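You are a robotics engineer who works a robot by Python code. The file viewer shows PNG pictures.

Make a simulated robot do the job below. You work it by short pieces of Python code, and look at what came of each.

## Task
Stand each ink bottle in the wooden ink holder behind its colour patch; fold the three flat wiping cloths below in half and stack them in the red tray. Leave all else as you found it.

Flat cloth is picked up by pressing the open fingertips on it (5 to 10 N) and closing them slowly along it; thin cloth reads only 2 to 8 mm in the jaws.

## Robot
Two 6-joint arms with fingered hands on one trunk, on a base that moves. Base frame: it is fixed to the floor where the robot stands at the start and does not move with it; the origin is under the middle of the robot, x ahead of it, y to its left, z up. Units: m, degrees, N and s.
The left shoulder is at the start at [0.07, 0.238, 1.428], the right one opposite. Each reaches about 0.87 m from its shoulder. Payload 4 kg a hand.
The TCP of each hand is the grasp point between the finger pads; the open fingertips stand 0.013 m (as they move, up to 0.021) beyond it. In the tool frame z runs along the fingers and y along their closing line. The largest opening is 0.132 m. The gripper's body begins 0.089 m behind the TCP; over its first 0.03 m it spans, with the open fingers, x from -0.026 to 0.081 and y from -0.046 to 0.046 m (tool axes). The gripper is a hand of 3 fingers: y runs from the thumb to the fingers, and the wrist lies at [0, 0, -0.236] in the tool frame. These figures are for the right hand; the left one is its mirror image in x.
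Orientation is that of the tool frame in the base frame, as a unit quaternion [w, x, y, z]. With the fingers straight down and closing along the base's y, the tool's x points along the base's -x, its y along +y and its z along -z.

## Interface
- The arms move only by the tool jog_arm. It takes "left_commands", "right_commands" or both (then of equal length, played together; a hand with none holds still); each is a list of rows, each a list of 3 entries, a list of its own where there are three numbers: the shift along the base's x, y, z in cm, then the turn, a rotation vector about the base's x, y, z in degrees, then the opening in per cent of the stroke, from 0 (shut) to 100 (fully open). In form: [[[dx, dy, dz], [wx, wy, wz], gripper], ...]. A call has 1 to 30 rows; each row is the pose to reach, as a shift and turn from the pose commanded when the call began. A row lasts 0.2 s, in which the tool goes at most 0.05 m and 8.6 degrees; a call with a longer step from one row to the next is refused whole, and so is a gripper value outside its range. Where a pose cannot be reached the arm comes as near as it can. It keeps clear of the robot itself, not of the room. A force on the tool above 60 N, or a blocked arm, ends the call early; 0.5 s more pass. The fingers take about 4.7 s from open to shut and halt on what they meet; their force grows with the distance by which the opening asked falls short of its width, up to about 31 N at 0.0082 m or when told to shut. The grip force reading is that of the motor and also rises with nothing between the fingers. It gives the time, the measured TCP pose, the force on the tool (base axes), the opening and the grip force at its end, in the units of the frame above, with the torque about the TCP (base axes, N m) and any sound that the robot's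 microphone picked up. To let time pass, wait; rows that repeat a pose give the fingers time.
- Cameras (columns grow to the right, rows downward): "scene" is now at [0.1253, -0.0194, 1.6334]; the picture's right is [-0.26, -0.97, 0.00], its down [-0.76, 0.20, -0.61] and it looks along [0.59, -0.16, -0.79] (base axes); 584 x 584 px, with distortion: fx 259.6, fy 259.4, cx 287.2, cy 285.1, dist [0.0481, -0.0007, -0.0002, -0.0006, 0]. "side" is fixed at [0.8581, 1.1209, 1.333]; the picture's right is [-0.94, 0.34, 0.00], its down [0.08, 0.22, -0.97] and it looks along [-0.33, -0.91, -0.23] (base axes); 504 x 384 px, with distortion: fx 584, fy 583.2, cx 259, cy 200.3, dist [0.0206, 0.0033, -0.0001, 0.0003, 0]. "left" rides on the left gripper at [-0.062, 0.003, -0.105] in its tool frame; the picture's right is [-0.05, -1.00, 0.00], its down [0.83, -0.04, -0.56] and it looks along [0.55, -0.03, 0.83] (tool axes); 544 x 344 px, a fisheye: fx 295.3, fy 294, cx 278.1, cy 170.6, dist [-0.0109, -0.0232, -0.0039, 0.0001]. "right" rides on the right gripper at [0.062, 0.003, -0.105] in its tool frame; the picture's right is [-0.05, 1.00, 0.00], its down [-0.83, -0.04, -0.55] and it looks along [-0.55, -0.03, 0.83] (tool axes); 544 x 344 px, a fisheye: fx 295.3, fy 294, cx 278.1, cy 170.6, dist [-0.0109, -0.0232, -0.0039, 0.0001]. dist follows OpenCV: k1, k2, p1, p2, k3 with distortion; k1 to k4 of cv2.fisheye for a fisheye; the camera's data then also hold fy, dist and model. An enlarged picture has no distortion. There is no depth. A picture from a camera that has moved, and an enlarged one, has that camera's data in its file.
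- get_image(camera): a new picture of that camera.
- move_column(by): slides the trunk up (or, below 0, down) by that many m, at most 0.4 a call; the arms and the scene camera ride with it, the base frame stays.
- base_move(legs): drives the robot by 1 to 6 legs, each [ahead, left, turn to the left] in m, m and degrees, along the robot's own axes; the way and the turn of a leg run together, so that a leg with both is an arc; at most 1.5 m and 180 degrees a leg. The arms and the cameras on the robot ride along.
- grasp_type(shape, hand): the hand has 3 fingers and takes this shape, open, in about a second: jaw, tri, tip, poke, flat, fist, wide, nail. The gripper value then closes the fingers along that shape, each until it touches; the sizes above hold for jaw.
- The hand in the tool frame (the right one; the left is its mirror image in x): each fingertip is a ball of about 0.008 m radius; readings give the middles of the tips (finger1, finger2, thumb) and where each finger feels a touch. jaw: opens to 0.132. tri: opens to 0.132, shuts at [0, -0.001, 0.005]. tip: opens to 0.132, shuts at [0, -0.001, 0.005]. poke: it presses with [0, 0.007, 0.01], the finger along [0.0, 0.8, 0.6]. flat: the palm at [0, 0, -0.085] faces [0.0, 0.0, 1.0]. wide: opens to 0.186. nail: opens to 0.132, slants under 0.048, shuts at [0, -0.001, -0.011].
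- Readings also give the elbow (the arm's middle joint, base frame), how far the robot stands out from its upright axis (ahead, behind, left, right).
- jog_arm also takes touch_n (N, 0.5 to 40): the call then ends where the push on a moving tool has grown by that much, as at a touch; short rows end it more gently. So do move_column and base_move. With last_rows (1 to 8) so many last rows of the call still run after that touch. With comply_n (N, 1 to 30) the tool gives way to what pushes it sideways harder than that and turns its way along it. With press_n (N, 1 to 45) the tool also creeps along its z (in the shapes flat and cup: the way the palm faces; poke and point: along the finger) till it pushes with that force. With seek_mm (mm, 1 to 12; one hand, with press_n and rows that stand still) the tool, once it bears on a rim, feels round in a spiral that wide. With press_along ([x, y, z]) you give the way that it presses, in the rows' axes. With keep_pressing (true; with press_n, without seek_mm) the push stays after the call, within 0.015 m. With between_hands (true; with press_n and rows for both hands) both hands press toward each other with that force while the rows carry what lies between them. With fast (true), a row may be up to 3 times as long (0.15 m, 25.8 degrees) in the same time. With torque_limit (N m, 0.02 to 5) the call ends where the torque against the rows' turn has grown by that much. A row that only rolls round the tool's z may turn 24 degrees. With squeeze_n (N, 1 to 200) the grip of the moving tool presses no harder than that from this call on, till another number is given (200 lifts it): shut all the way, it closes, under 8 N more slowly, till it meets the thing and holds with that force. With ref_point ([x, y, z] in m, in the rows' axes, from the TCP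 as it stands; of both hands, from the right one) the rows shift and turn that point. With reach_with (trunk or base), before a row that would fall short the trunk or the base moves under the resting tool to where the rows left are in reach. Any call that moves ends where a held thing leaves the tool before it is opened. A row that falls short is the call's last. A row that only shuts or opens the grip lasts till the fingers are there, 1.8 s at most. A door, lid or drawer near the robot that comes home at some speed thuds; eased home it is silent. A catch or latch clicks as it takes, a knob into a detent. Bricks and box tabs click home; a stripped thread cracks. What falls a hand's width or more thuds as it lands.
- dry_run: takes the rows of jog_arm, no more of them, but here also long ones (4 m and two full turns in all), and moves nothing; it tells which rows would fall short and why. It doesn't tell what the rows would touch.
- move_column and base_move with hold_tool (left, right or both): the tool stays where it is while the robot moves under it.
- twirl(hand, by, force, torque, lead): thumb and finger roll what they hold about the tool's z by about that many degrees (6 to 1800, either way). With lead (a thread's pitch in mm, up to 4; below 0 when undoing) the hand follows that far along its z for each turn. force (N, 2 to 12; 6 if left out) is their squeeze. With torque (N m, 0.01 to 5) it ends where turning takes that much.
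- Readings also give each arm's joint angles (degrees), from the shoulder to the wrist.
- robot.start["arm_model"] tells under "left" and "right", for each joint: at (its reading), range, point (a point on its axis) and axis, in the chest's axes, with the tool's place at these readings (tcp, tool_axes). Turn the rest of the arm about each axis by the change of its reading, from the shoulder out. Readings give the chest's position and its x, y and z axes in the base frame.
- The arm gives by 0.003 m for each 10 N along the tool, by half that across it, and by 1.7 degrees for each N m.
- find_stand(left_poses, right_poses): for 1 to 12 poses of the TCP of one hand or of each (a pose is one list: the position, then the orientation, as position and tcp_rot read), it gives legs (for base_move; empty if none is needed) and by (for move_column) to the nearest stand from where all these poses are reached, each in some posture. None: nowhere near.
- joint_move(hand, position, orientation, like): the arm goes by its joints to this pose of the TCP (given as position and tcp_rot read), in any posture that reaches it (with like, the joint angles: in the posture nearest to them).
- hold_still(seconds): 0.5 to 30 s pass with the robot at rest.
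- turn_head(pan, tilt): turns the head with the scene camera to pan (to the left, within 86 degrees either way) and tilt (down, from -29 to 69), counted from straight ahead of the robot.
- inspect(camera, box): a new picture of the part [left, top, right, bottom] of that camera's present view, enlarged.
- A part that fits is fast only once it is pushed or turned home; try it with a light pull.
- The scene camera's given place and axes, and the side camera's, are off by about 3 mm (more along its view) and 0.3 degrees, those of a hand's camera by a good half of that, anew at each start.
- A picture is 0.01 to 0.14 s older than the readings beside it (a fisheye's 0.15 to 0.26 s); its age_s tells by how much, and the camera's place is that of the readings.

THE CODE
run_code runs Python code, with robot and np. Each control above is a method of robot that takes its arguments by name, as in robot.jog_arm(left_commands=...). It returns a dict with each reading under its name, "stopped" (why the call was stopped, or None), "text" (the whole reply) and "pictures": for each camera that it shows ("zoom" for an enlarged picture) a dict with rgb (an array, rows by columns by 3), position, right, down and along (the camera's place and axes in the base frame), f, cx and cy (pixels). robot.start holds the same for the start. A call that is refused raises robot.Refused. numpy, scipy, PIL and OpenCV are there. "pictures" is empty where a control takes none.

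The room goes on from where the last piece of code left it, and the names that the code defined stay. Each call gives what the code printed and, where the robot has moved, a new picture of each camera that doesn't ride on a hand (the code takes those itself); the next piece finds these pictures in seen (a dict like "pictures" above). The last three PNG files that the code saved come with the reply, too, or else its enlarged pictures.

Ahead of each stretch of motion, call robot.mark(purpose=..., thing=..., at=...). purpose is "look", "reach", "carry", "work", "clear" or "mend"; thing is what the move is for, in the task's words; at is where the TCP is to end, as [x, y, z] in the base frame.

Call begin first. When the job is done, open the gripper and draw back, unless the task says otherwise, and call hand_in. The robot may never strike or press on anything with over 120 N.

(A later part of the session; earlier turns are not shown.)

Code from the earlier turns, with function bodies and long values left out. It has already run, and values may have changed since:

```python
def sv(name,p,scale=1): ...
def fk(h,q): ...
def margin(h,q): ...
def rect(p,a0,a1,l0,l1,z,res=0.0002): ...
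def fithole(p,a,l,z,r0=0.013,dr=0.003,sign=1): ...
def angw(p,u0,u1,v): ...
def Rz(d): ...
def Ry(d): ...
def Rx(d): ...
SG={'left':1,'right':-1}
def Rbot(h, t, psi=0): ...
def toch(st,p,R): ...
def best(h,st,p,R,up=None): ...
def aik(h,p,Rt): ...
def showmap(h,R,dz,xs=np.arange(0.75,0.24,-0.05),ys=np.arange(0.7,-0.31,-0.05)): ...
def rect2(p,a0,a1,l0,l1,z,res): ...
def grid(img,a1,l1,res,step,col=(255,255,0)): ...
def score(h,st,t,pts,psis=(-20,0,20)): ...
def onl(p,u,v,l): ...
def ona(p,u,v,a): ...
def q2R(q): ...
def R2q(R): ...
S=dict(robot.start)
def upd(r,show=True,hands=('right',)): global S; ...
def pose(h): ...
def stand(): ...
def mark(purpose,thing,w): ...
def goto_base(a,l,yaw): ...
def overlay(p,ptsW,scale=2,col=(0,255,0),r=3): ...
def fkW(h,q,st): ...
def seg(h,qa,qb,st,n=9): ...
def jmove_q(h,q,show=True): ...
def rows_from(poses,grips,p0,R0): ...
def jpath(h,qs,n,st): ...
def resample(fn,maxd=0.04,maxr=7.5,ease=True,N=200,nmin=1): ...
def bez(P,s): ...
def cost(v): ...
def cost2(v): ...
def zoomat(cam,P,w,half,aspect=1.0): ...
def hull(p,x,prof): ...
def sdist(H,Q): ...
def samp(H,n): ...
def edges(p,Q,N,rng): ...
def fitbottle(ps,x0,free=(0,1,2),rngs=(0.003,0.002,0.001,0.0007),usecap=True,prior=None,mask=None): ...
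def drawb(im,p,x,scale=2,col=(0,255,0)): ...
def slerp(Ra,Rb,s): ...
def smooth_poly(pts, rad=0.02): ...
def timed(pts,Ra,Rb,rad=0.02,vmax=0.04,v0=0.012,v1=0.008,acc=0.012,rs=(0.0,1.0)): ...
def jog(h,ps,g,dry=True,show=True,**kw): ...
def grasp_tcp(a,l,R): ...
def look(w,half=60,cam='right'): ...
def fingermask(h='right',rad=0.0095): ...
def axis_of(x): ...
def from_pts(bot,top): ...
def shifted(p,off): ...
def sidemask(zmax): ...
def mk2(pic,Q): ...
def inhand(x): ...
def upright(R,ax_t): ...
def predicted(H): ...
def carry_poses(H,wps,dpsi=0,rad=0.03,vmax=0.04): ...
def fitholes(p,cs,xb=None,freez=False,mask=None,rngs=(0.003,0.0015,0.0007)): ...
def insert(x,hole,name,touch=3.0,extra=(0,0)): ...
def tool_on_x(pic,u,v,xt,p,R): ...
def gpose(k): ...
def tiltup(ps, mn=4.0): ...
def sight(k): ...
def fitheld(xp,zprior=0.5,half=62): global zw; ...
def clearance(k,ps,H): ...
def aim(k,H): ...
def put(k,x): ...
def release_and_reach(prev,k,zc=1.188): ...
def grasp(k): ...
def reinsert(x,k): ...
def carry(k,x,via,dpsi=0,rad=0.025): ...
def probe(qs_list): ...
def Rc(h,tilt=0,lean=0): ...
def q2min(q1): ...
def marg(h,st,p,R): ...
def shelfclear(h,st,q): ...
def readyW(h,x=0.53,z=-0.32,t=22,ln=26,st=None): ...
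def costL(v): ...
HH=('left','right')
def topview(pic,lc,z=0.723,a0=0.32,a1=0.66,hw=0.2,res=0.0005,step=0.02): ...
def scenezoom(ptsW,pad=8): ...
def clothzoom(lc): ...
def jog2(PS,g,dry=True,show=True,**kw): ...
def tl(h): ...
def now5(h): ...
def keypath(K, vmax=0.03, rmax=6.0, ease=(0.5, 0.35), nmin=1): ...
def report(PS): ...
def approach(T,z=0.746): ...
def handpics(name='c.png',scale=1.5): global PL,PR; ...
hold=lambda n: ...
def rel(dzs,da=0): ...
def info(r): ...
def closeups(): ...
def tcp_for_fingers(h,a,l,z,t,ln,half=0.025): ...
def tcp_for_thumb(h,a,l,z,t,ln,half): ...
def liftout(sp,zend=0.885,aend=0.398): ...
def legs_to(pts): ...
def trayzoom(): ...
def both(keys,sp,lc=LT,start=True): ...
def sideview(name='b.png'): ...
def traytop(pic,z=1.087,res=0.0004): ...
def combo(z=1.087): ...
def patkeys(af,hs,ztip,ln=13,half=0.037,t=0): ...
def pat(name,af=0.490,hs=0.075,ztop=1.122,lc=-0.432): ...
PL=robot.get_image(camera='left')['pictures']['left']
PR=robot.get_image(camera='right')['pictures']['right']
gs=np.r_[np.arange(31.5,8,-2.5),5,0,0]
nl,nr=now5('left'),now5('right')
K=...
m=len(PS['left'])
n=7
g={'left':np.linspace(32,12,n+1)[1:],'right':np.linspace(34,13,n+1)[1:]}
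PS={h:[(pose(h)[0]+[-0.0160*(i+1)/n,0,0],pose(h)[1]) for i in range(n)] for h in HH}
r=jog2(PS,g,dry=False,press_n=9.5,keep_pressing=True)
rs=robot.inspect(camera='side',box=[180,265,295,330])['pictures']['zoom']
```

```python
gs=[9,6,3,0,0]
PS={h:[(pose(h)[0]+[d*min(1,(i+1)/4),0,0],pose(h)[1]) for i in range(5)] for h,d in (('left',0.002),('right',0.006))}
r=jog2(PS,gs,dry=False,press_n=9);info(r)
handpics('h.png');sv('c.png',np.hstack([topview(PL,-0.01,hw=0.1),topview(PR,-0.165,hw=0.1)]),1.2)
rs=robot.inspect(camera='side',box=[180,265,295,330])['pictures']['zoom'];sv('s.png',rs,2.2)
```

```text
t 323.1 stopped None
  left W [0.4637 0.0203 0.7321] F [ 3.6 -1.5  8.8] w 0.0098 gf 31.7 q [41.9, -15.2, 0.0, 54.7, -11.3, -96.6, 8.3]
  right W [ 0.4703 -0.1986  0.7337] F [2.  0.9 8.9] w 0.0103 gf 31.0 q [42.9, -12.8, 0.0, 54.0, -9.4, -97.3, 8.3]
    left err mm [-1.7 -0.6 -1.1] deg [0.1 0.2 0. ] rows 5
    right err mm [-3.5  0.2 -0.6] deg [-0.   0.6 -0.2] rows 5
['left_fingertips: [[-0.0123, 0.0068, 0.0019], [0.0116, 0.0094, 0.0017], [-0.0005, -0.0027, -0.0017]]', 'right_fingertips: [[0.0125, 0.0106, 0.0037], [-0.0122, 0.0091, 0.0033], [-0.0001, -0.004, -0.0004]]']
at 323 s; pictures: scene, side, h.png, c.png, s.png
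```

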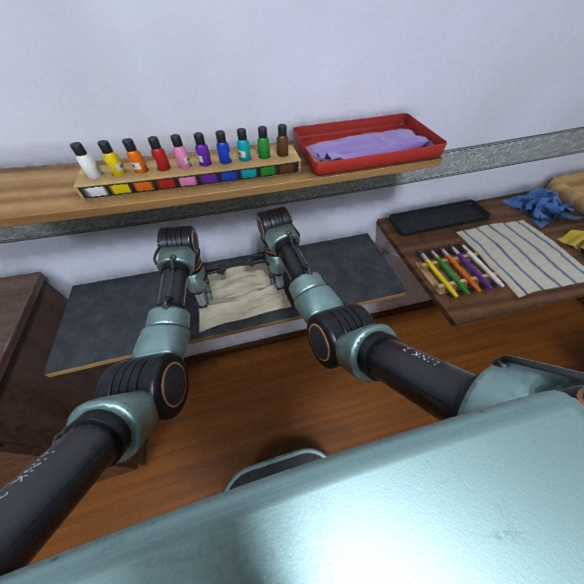

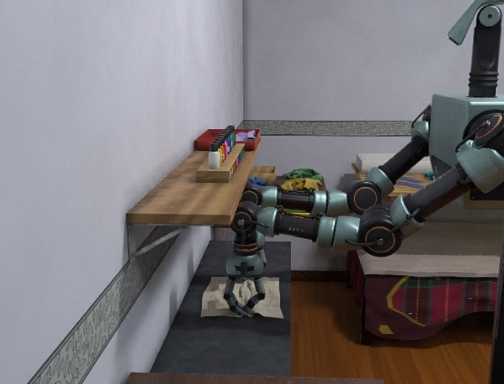

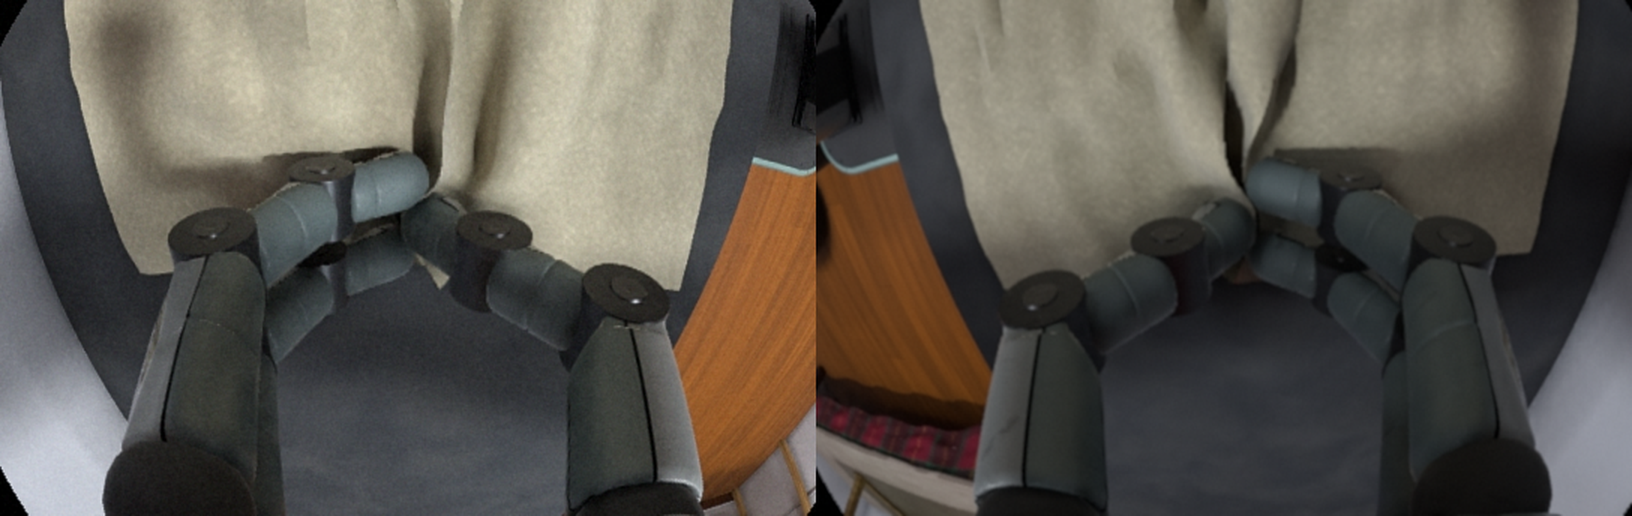

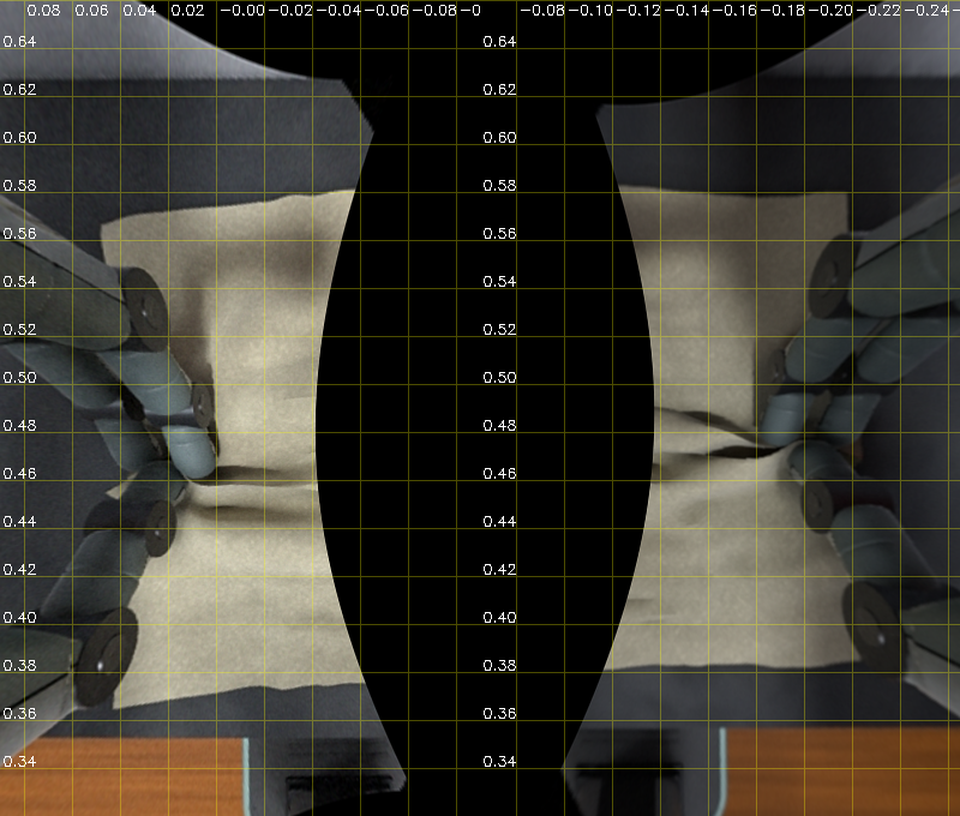

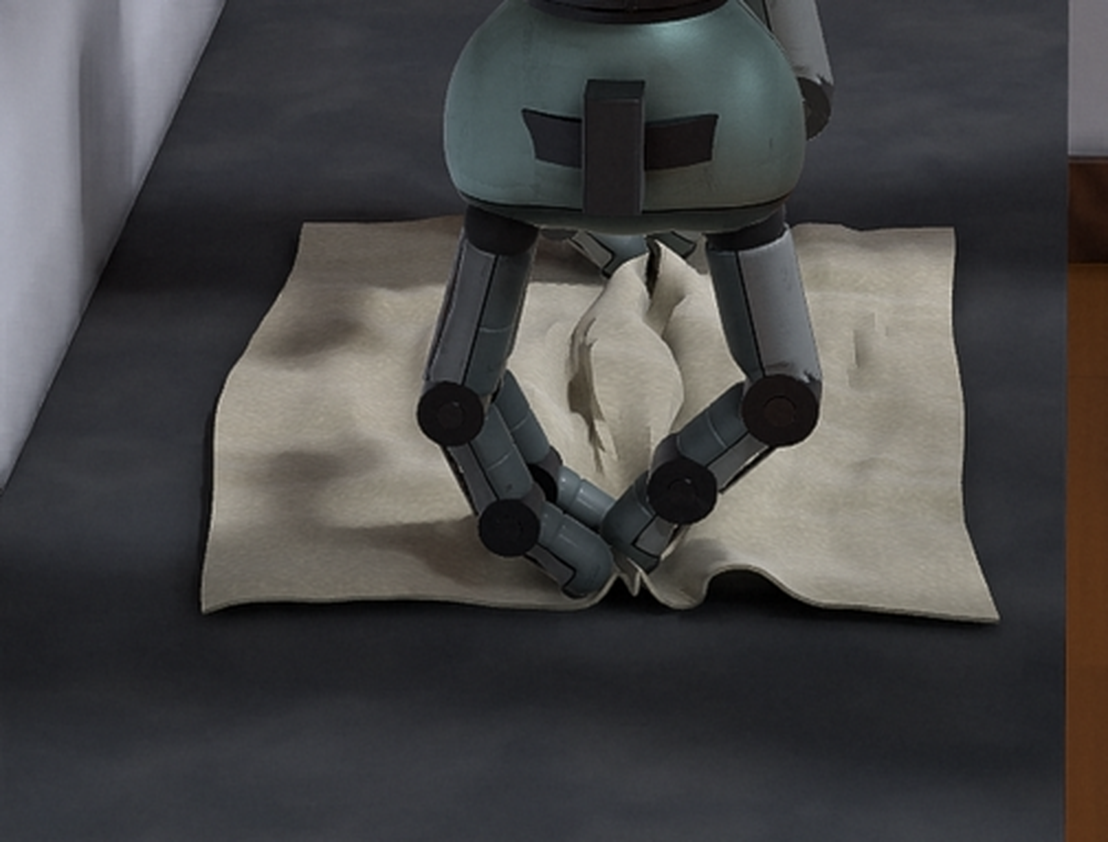

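```python
mark('work','beige wiping cloth',[0.468,0.021,0.772])
K={'left':[now5('left'),[0.464,0.0205,0.745,1,1],[0.467,0.0215,0.772,8,11]],
   'right':[now5('right'),[0.470,-0.1986,0.746,1.5,1],[0.468,-0.1995,0.772,8,11]]}
PS=keypath(K,vmax=0.008,rmax=3.5);report(PS)
r=jog2(PS,0);info(r)
handpics('h.png');sv('c.png',np.hstack([topview(PL,-0.01,hw=0.1),topview(PR,-0.165,hw=0.1)]),1.2)
rs=robot.inspect(camera='side',box=[180,255,295,330])['pictures']['zoom'];sv('s.png',rs,2.2)
```

```text
left margin [1, 1, 2, 2, 3, 3, 4] shelf mm [36, 29, 22, 16, 11, 9, 9]
right margin [6, 6, 5, 5, 6, 8, 8] shelf mm [35, 28, 21, 15, 11, 9, 9]
t 325.0 stopped None
  left W [0.4653 0.0224 0.7663] F [ 0.7 -3.3  0.5] w 0.0091 gf 31.2 q [35.7, -11.8, 0.0, 71.7, 0.7, -99.6, 4.9]
  right W [ 0.4667 -0.1996  0.767 ] F [ 0.   2.7 -0.1] w 0.0089 gf 31.2 q [34.8, -9.6, 0.0, 73.8, 2.1, -100.3, 4.9]
    left err mm [-1.7  0.9 -5.7] deg [-0.1  0.8 -0.2] rows 7
    right err mm [-1.3 -0.1 -5. ] deg [-0.3  0.4  0.4] rows 7
['left_fingertips: [[-0.0121, 0.0059, 0.0026], [0.0119, 0.0084, 0.0019], [-0.0005, -0.0027, -0.0017]]', 'right_fingertips: [[0.0122, 0.0076, 0.0023], [-0.0118, 0.0096, 0.0035], [-0.0002, -0.0033, -0.0015]]']
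at 325 s; pictures: scene, side, h.png, c.png, s.png
```

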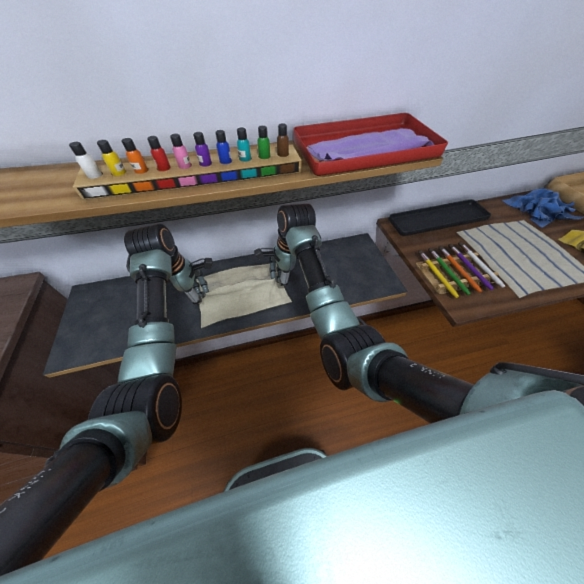

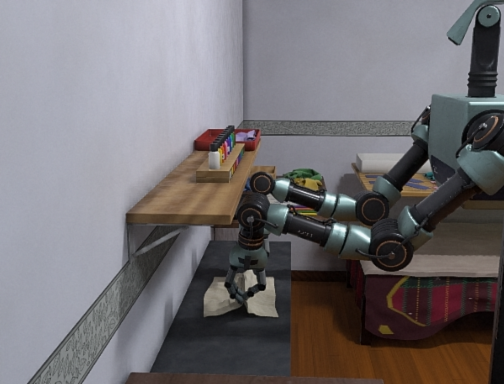

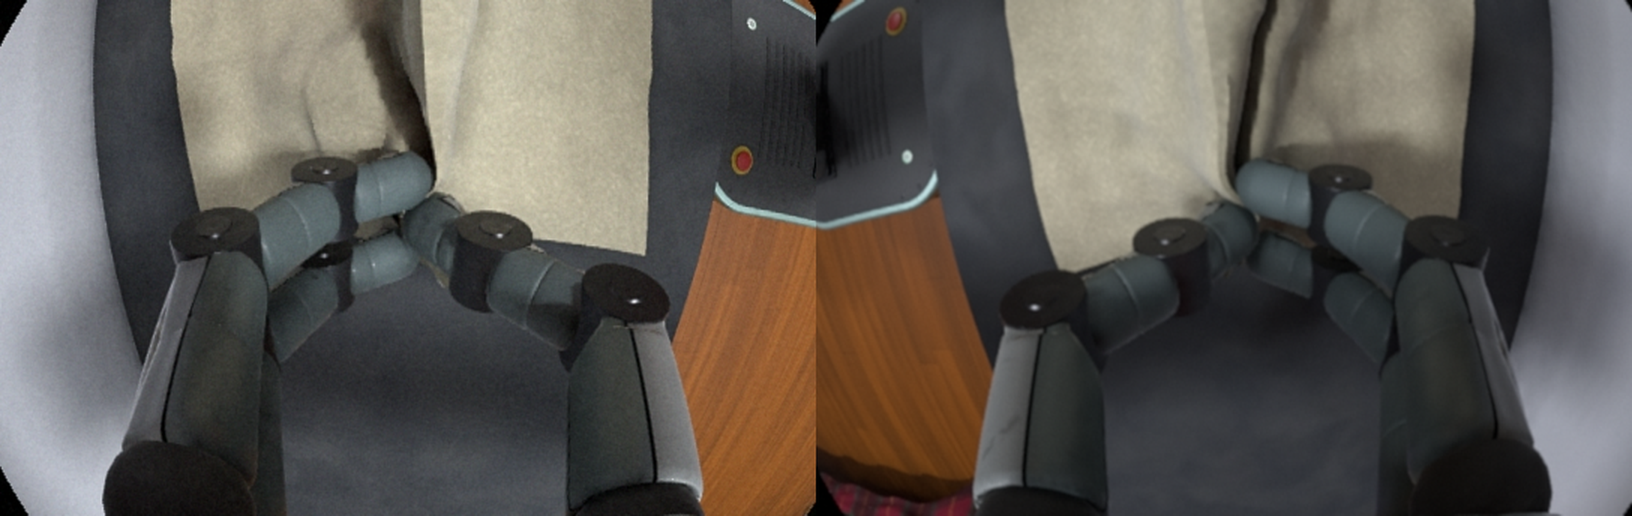

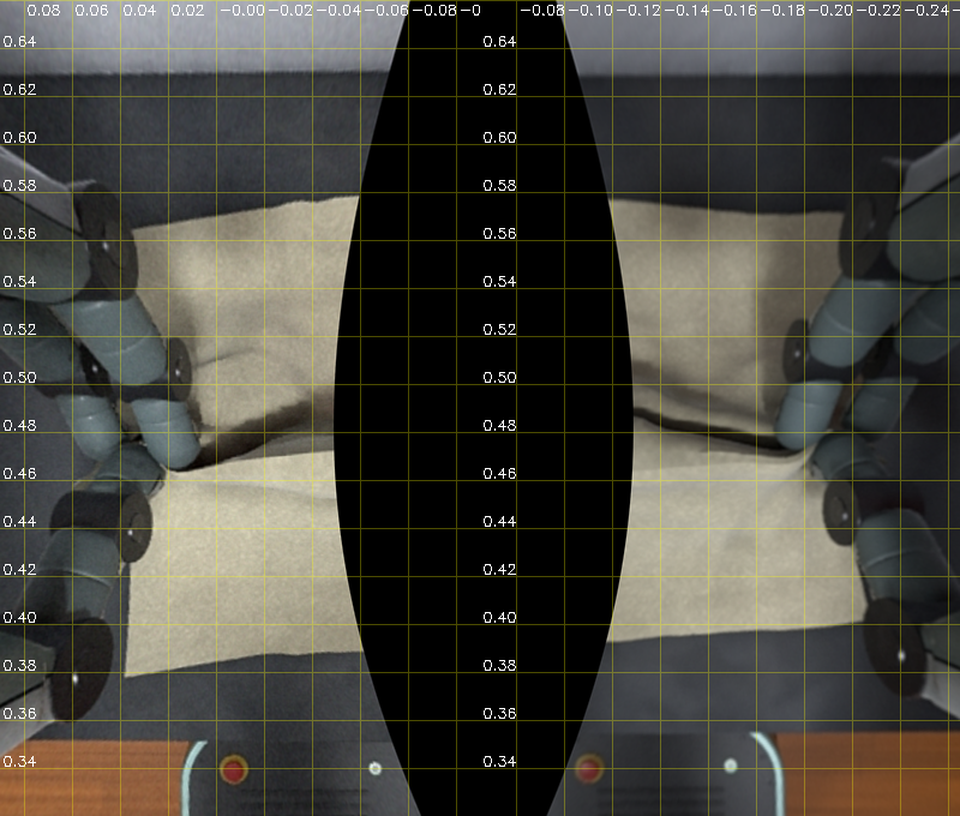

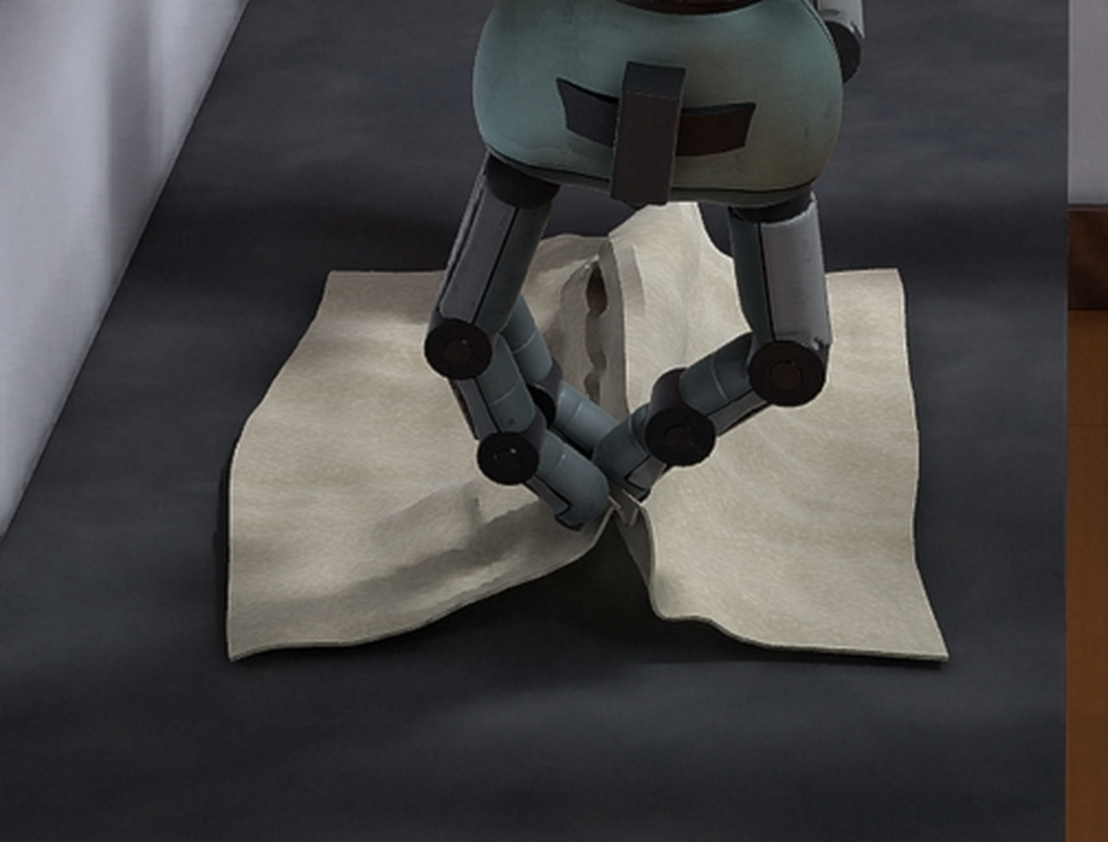

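```python
zc=clothzoom(-0.084);sv('c2.png',topview(zc,-0.084),1.2)
rs=robot.inspect(camera='side',box=[200,258,285,292])['pictures']['zoom'];sv('s.png',(np.clip(rs['rgb']/255.,0,1)**0.7*255).astype(np.uint8),2.5)
zr=robot.inspect(camera='right',box=[110,20,470,230])['pictures']['zoom'];sv('hz.png',zr,2)
for nm,u,v in [('far corner',330,272),('near corner',897,268)]:
    pass
print(now5('left'),now5('right'))
```

```text
[np.float64(0.4653385293565326), np.float64(0.02240319388612816), np.float64(0.7663), np.float64(7.139376376731456), np.float64(11.083676015437666)] [np.float64(0.4666961726138012), np.float64(-0.19961576207210974), np.float64(0.767), np.float64(7.488829691246826), np.float64(10.770189366711225)]
at 325 s; pictures: c2.png, s.png, hz.png
```

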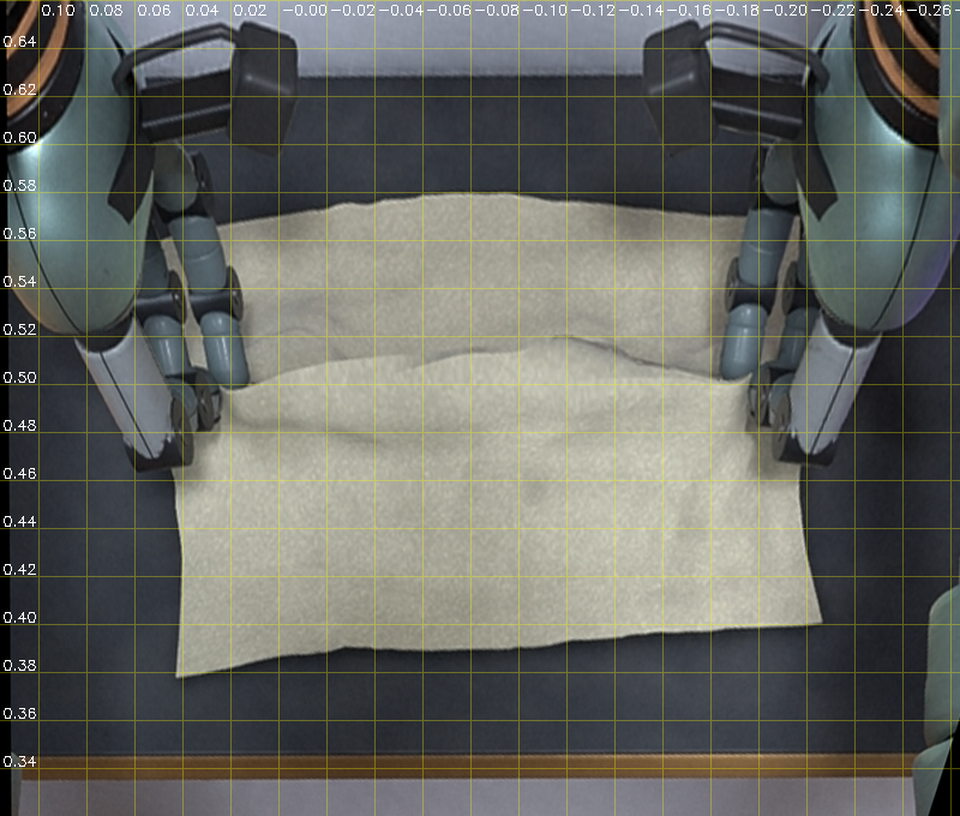

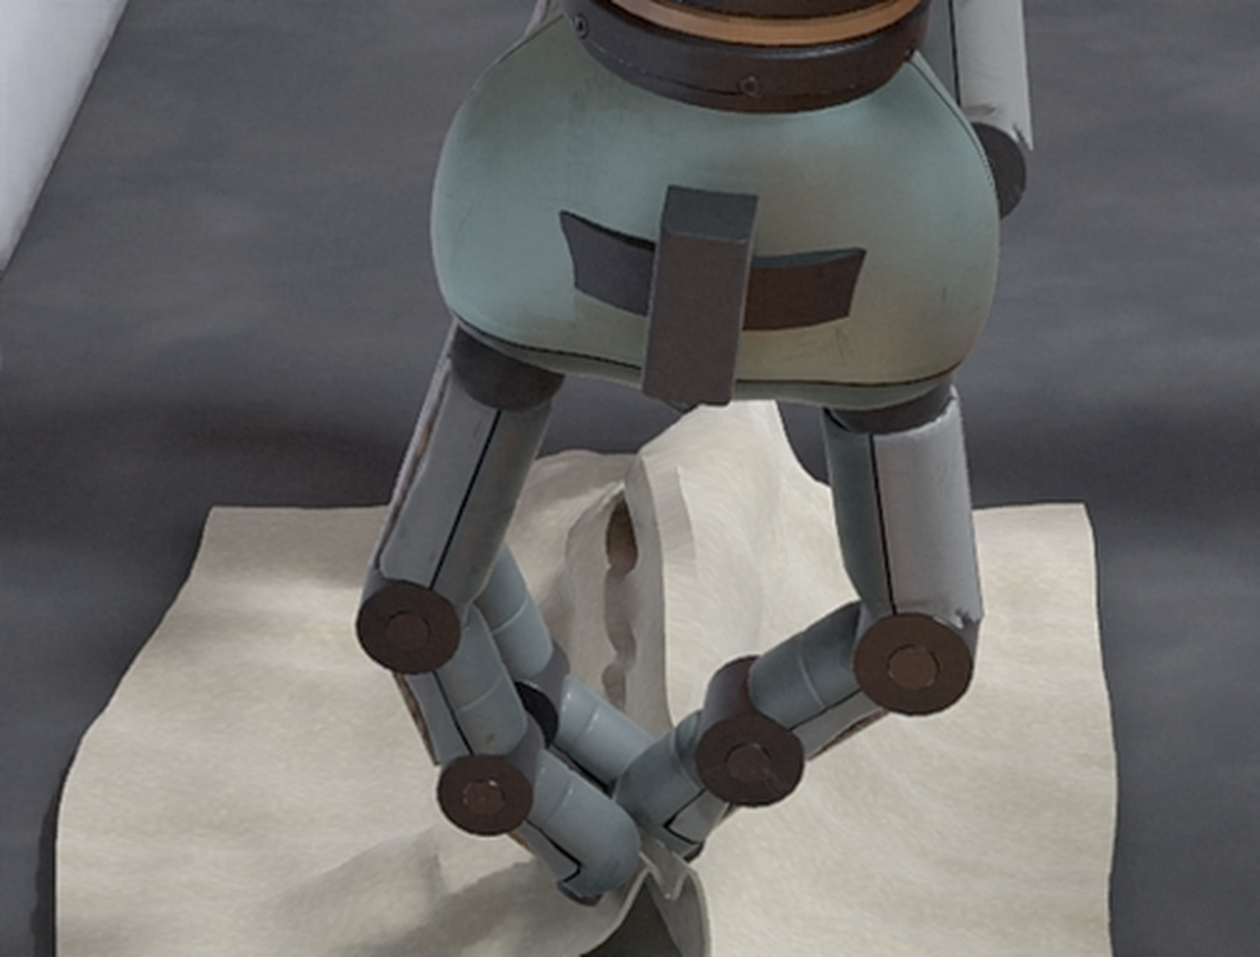

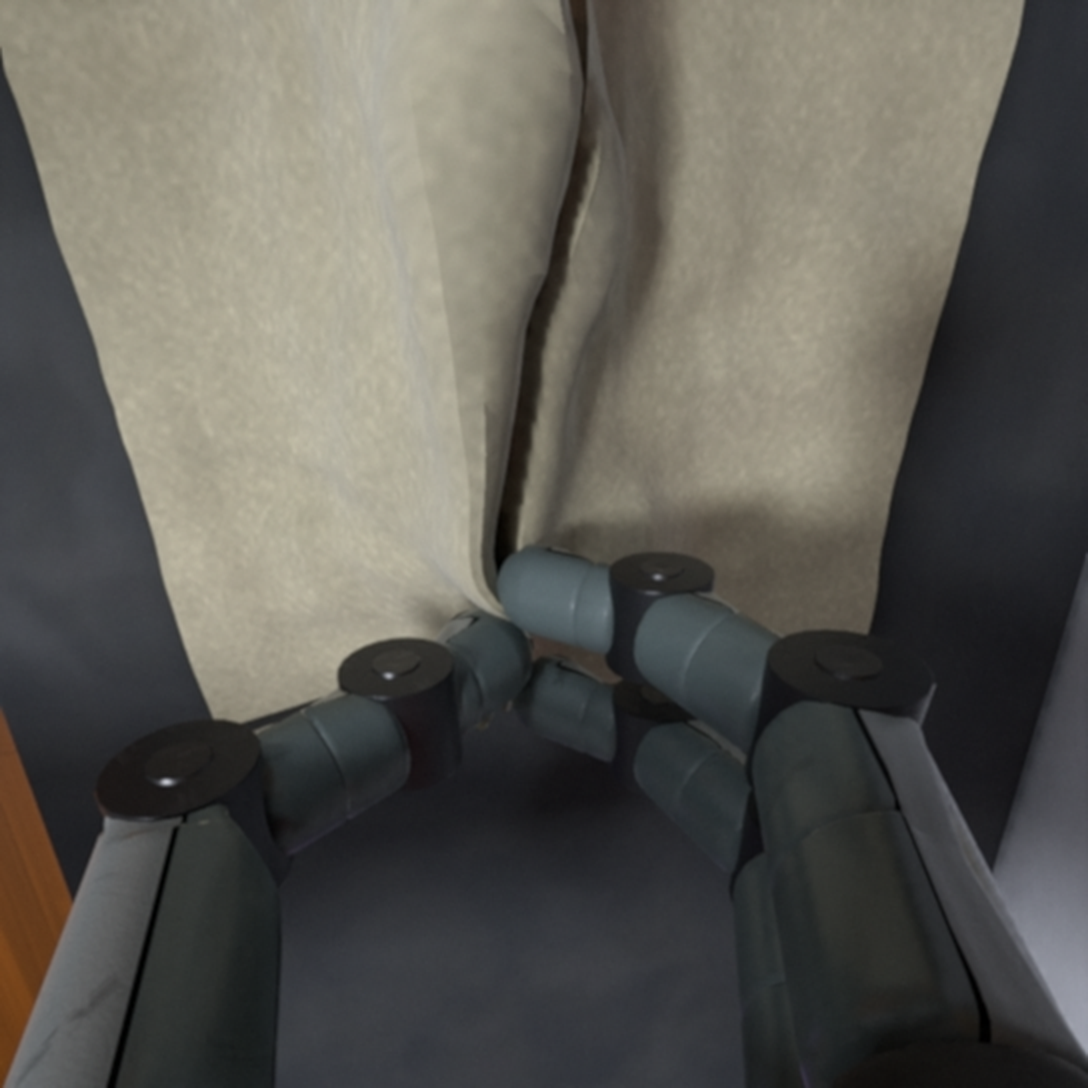

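```python
st=stand();n={h:np.array(now5(h)) for h in HH};lc0=(n['left'][1]+n['right'][1])/2;sp0=n['left'][1]-n['right'][1];sp=0.218
keys=[(0.465,0.790,13,17,0.4),(0.461,0.820,19,22,0.7),(0.445,0.852,23,25,1),(0.422,0.875,24,26,1),(0.400,0.885,24,26,1)]
K={h:[n[h]]+[[a,lc0+(st[1]-lc0)*f+SG[h]*(sp0+(sp-sp0)*min(1,f*2))/2,z,t,ln] for a,z,t,ln,f in keys] for h in HH}
PS=keypath(K,vmax=0.017,rmax=4.5);report(PS)
mark('work','beige wiping cloth',PS['left'][-1][0])
r=jog2(PS,0);info(r);print(S['stands out'],stand())
rs=robot.inspect(camera='side',box=[225,205,325,305])['pictures']['zoom'];sv('s.png',rs,2)
zc=scenezoom([[a,l,z] for a in (0.36,0.45) for l in (0.07,-0.24) for z in (0.76,0.90)]);sv('c2.png',zc,1.6)
```

```text
left margin [5, 6, 7, 8, 8, 9, 9, 8, 7, 6, 5] shelf mm [13, 11, 13, 18, 25, 35, 42, 50, 59, 67, 72]
right margin [8, 9, 10, 11, 12, 12, 12, 11, 9, 7, 6] shelf mm [12, 11, 13, 18, 25, 35, 42, 50, 59, 67, 72]
t 327.6 stopped None
  left W [0.4004 0.0242 0.8849] F [ 0.9 -2.7  0.2] w 0.005 gf 30.8 q [21.7, -7.8, 0.0, 112.2, 19.2, -109.0, 5.7]
  right W [ 0.3998 -0.1939  0.8843] F [-0.1  1.8 -0.1] w 0.0072 gf 31.4 q [21.1, -5.2, 0.0, 113.2, 21.8, -108.8, 7.6]
    left err mm [ 0.4 -0.2 -0.1] deg [ 0.2 -0.1  0.2] rows 11
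    right err mm [-0.2 -0.2 -0.7] deg [-0.   0.1  0. ] rows 11
['left_fingertips: [[-0.0119, 0.0055, 0.0032], [0.0122, 0.0075, 0.0041], [0.0, -0.0024, 0.0]]', 'right_fingertips: [[0.0125, 0.0074, 0.0033], [-0.0123, 0.0089, 0.0033], [-0.0003, -0.003, 0.0]]']
[0.59, 0.26, 0.3, 0.3] (np.float64(-0.14813280386470531), np.float64(-0.08482312431867121), np.float64(0.5740540132520858), np.float64(1.1678))
at 328 s; pictures: scene, side, s.png, c2.png
```

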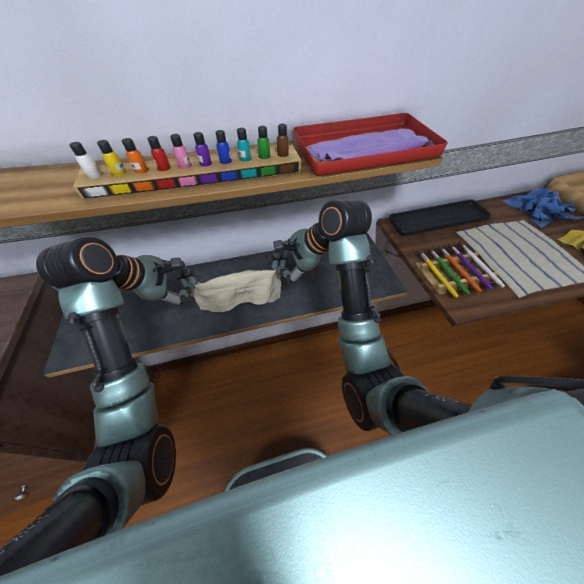

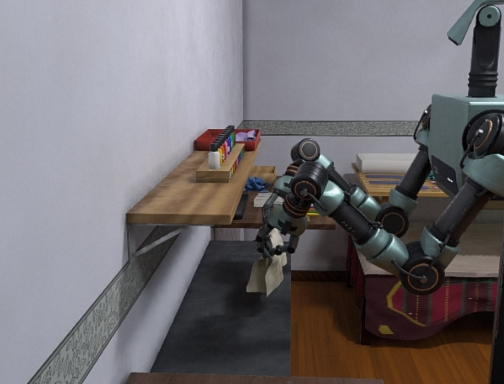

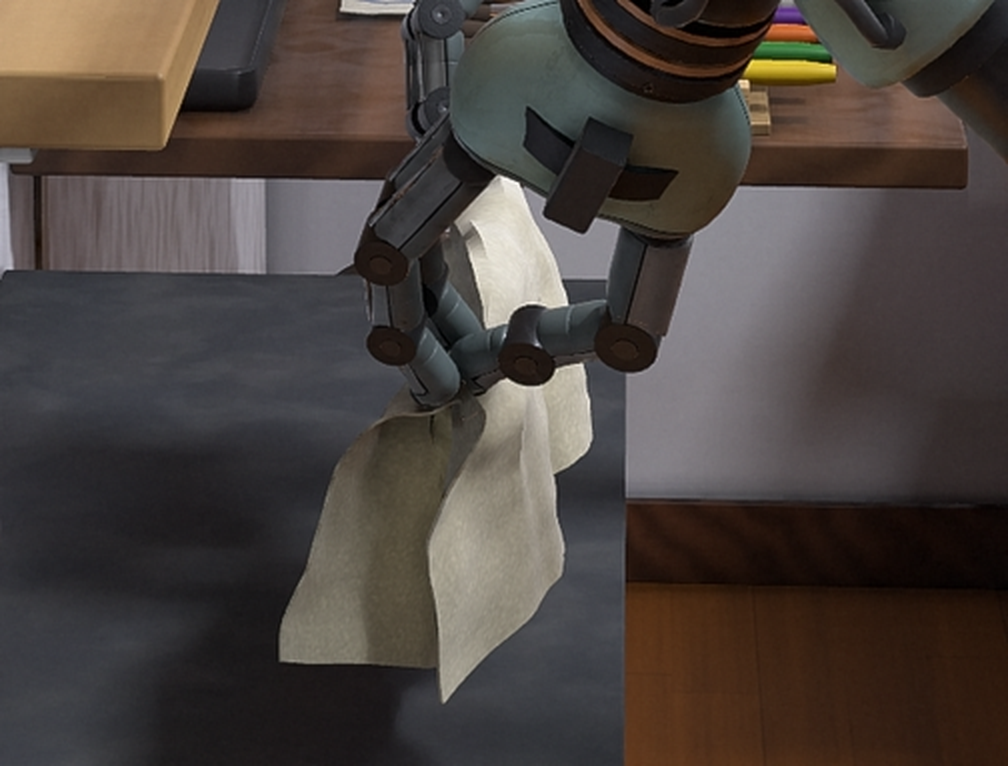

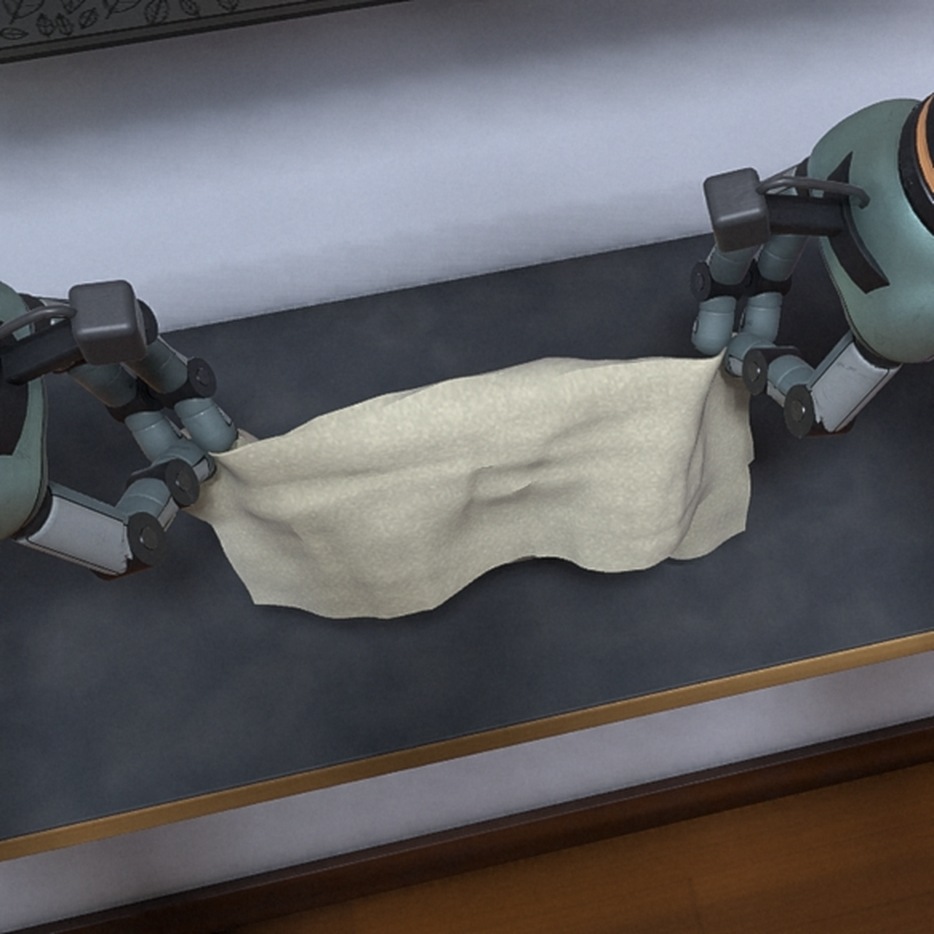

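```python
zl=robot.inspect(camera='left',box=[190,40,390,220])['pictures']['zoom']
zr=robot.inspect(camera='right',box=[180,40,380,220])['pictures']['zoom']
sv('hz.png',np.hstack([zl['rgb'],zr['rgb']]),1.4)
rs=robot.inspect(camera='side',box=[240,235,295,300])['pictures']['zoom'];sv('s.png',rs,2.2)
```

```text
at 329 s; pictures: hz.png, s.png
```

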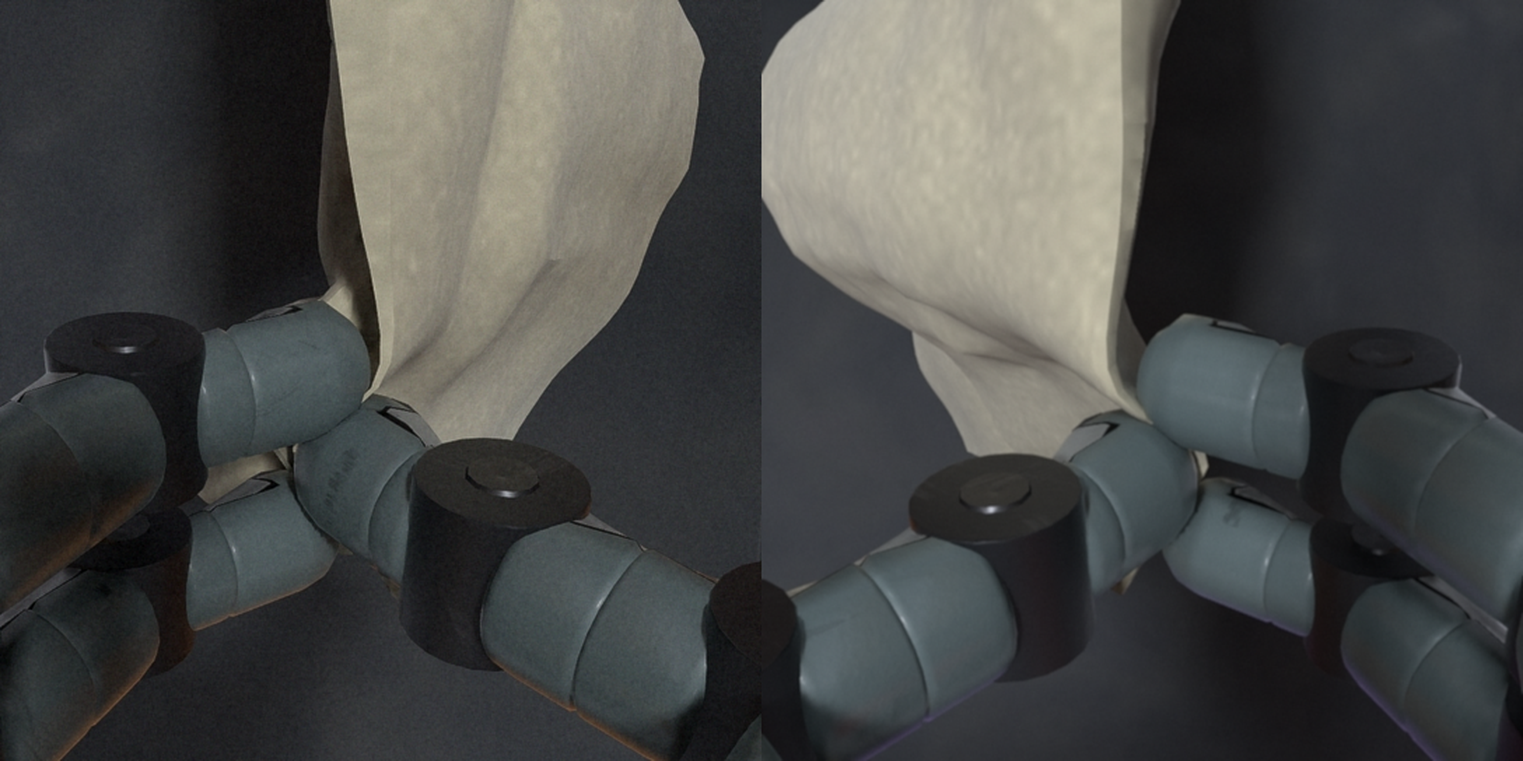

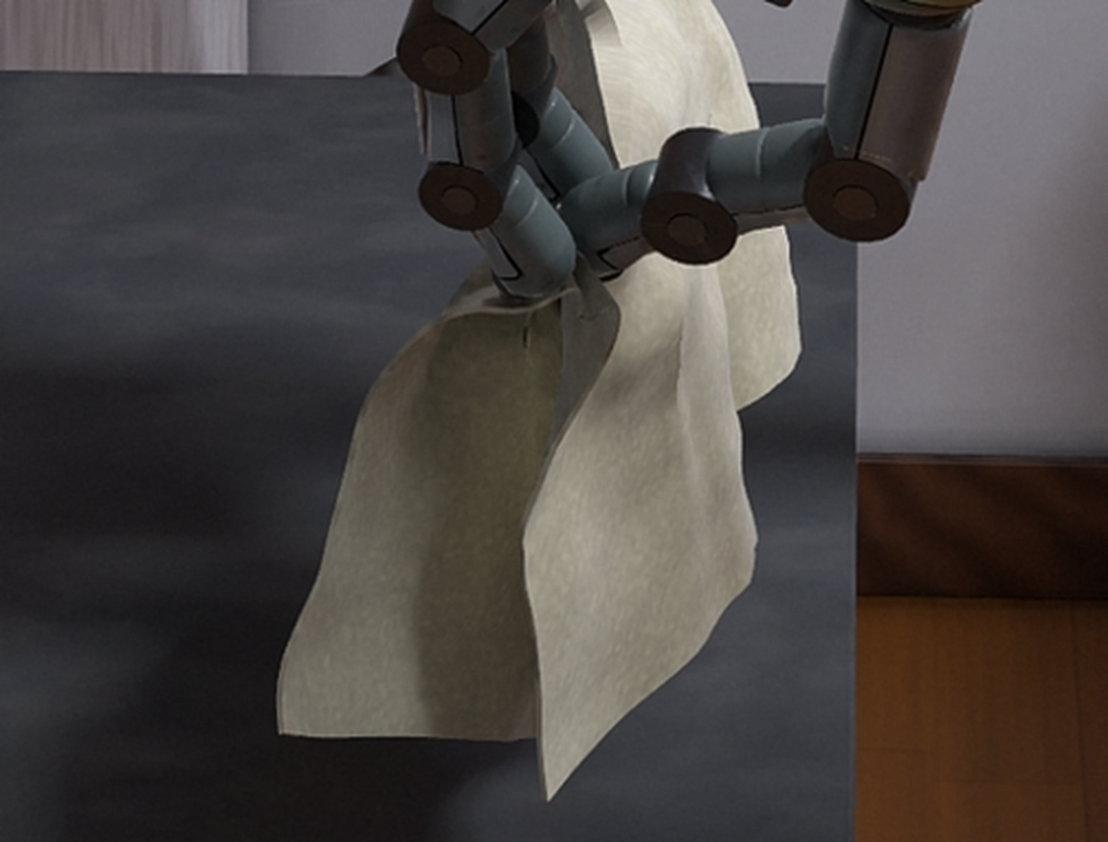

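```python
mark('carry','beige wiping cloth',[0.58,-0.325,1.24])
r=upd(robot.base_move(legs=legs_to([(-0.152,-0.345),(-0.183,-0.434)])));print(stand(),S['stands out'],S['left_width'],S['right_width'])
assert r['stopped'] is None and S['stands out'][0]+stand()[0]<0.43
r=upd(robot.move_column(by=0.32));print(stand(),now5('left'),now5('right'),S['left_width'],S['right_width'],S['left_wrist_force'])
rs=robot.inspect(camera='side',box=[245,90,315,160])['pictures']['zoom'];sv('s.png',rs,2)
zc=scenezoom([[a,l,z] for a in (0.33,0.42) for l in (-0.27,-0.59) for z in (1.08,1.22)]);sv('c2.png',zc,1.6)
```

```text
t 331.5 stopped None
  right W [ 0.3676 -0.5446  0.8847] F [-0.2  1.8  0. ] w 0.0072 gf 31.1 q [21.2, -5.2, 0.0, 113.2, 21.9, -108.8, 7.6]
(np.float64(-0.17969608596286316), np.float64(-0.43249403081386834), np.float64(0.22499012256333867), np.float64(1.1678)) [0.59, 0.27, 0.3, 0.3] 0.0048 0.0072
t 336.0 stopped None
  right W [ 0.3688 -0.5434  1.2037] F [0.3 1.9 0.1] w 0.0072 gf 30.9 q [21.1, -5.3, 0.0, 113.2, 21.8, -108.8, 7.6]
(np.float64(-0.17811732345234663), np.float64(-0.4316066138118972), np.float64(0.23777408440731948), np.float64(1.4873)) [np.float64(0.3703388964237724), np.float64(-0.3257962887996461), np.float64(1.2039), np.float64(24.00236778639141), np.float64(25.844706937705624)] [np.float64(0.3688362834447895), np.float64(-0.5433802775355717), np.float64(1.2037), np.float64(23.995100481064398), np.float64(25.924591154535367)] 0.0048 0.0072 [-0.2, -2.4, 0.2]
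at 336 s; pictures: scene, side, s.png, c2.png
```

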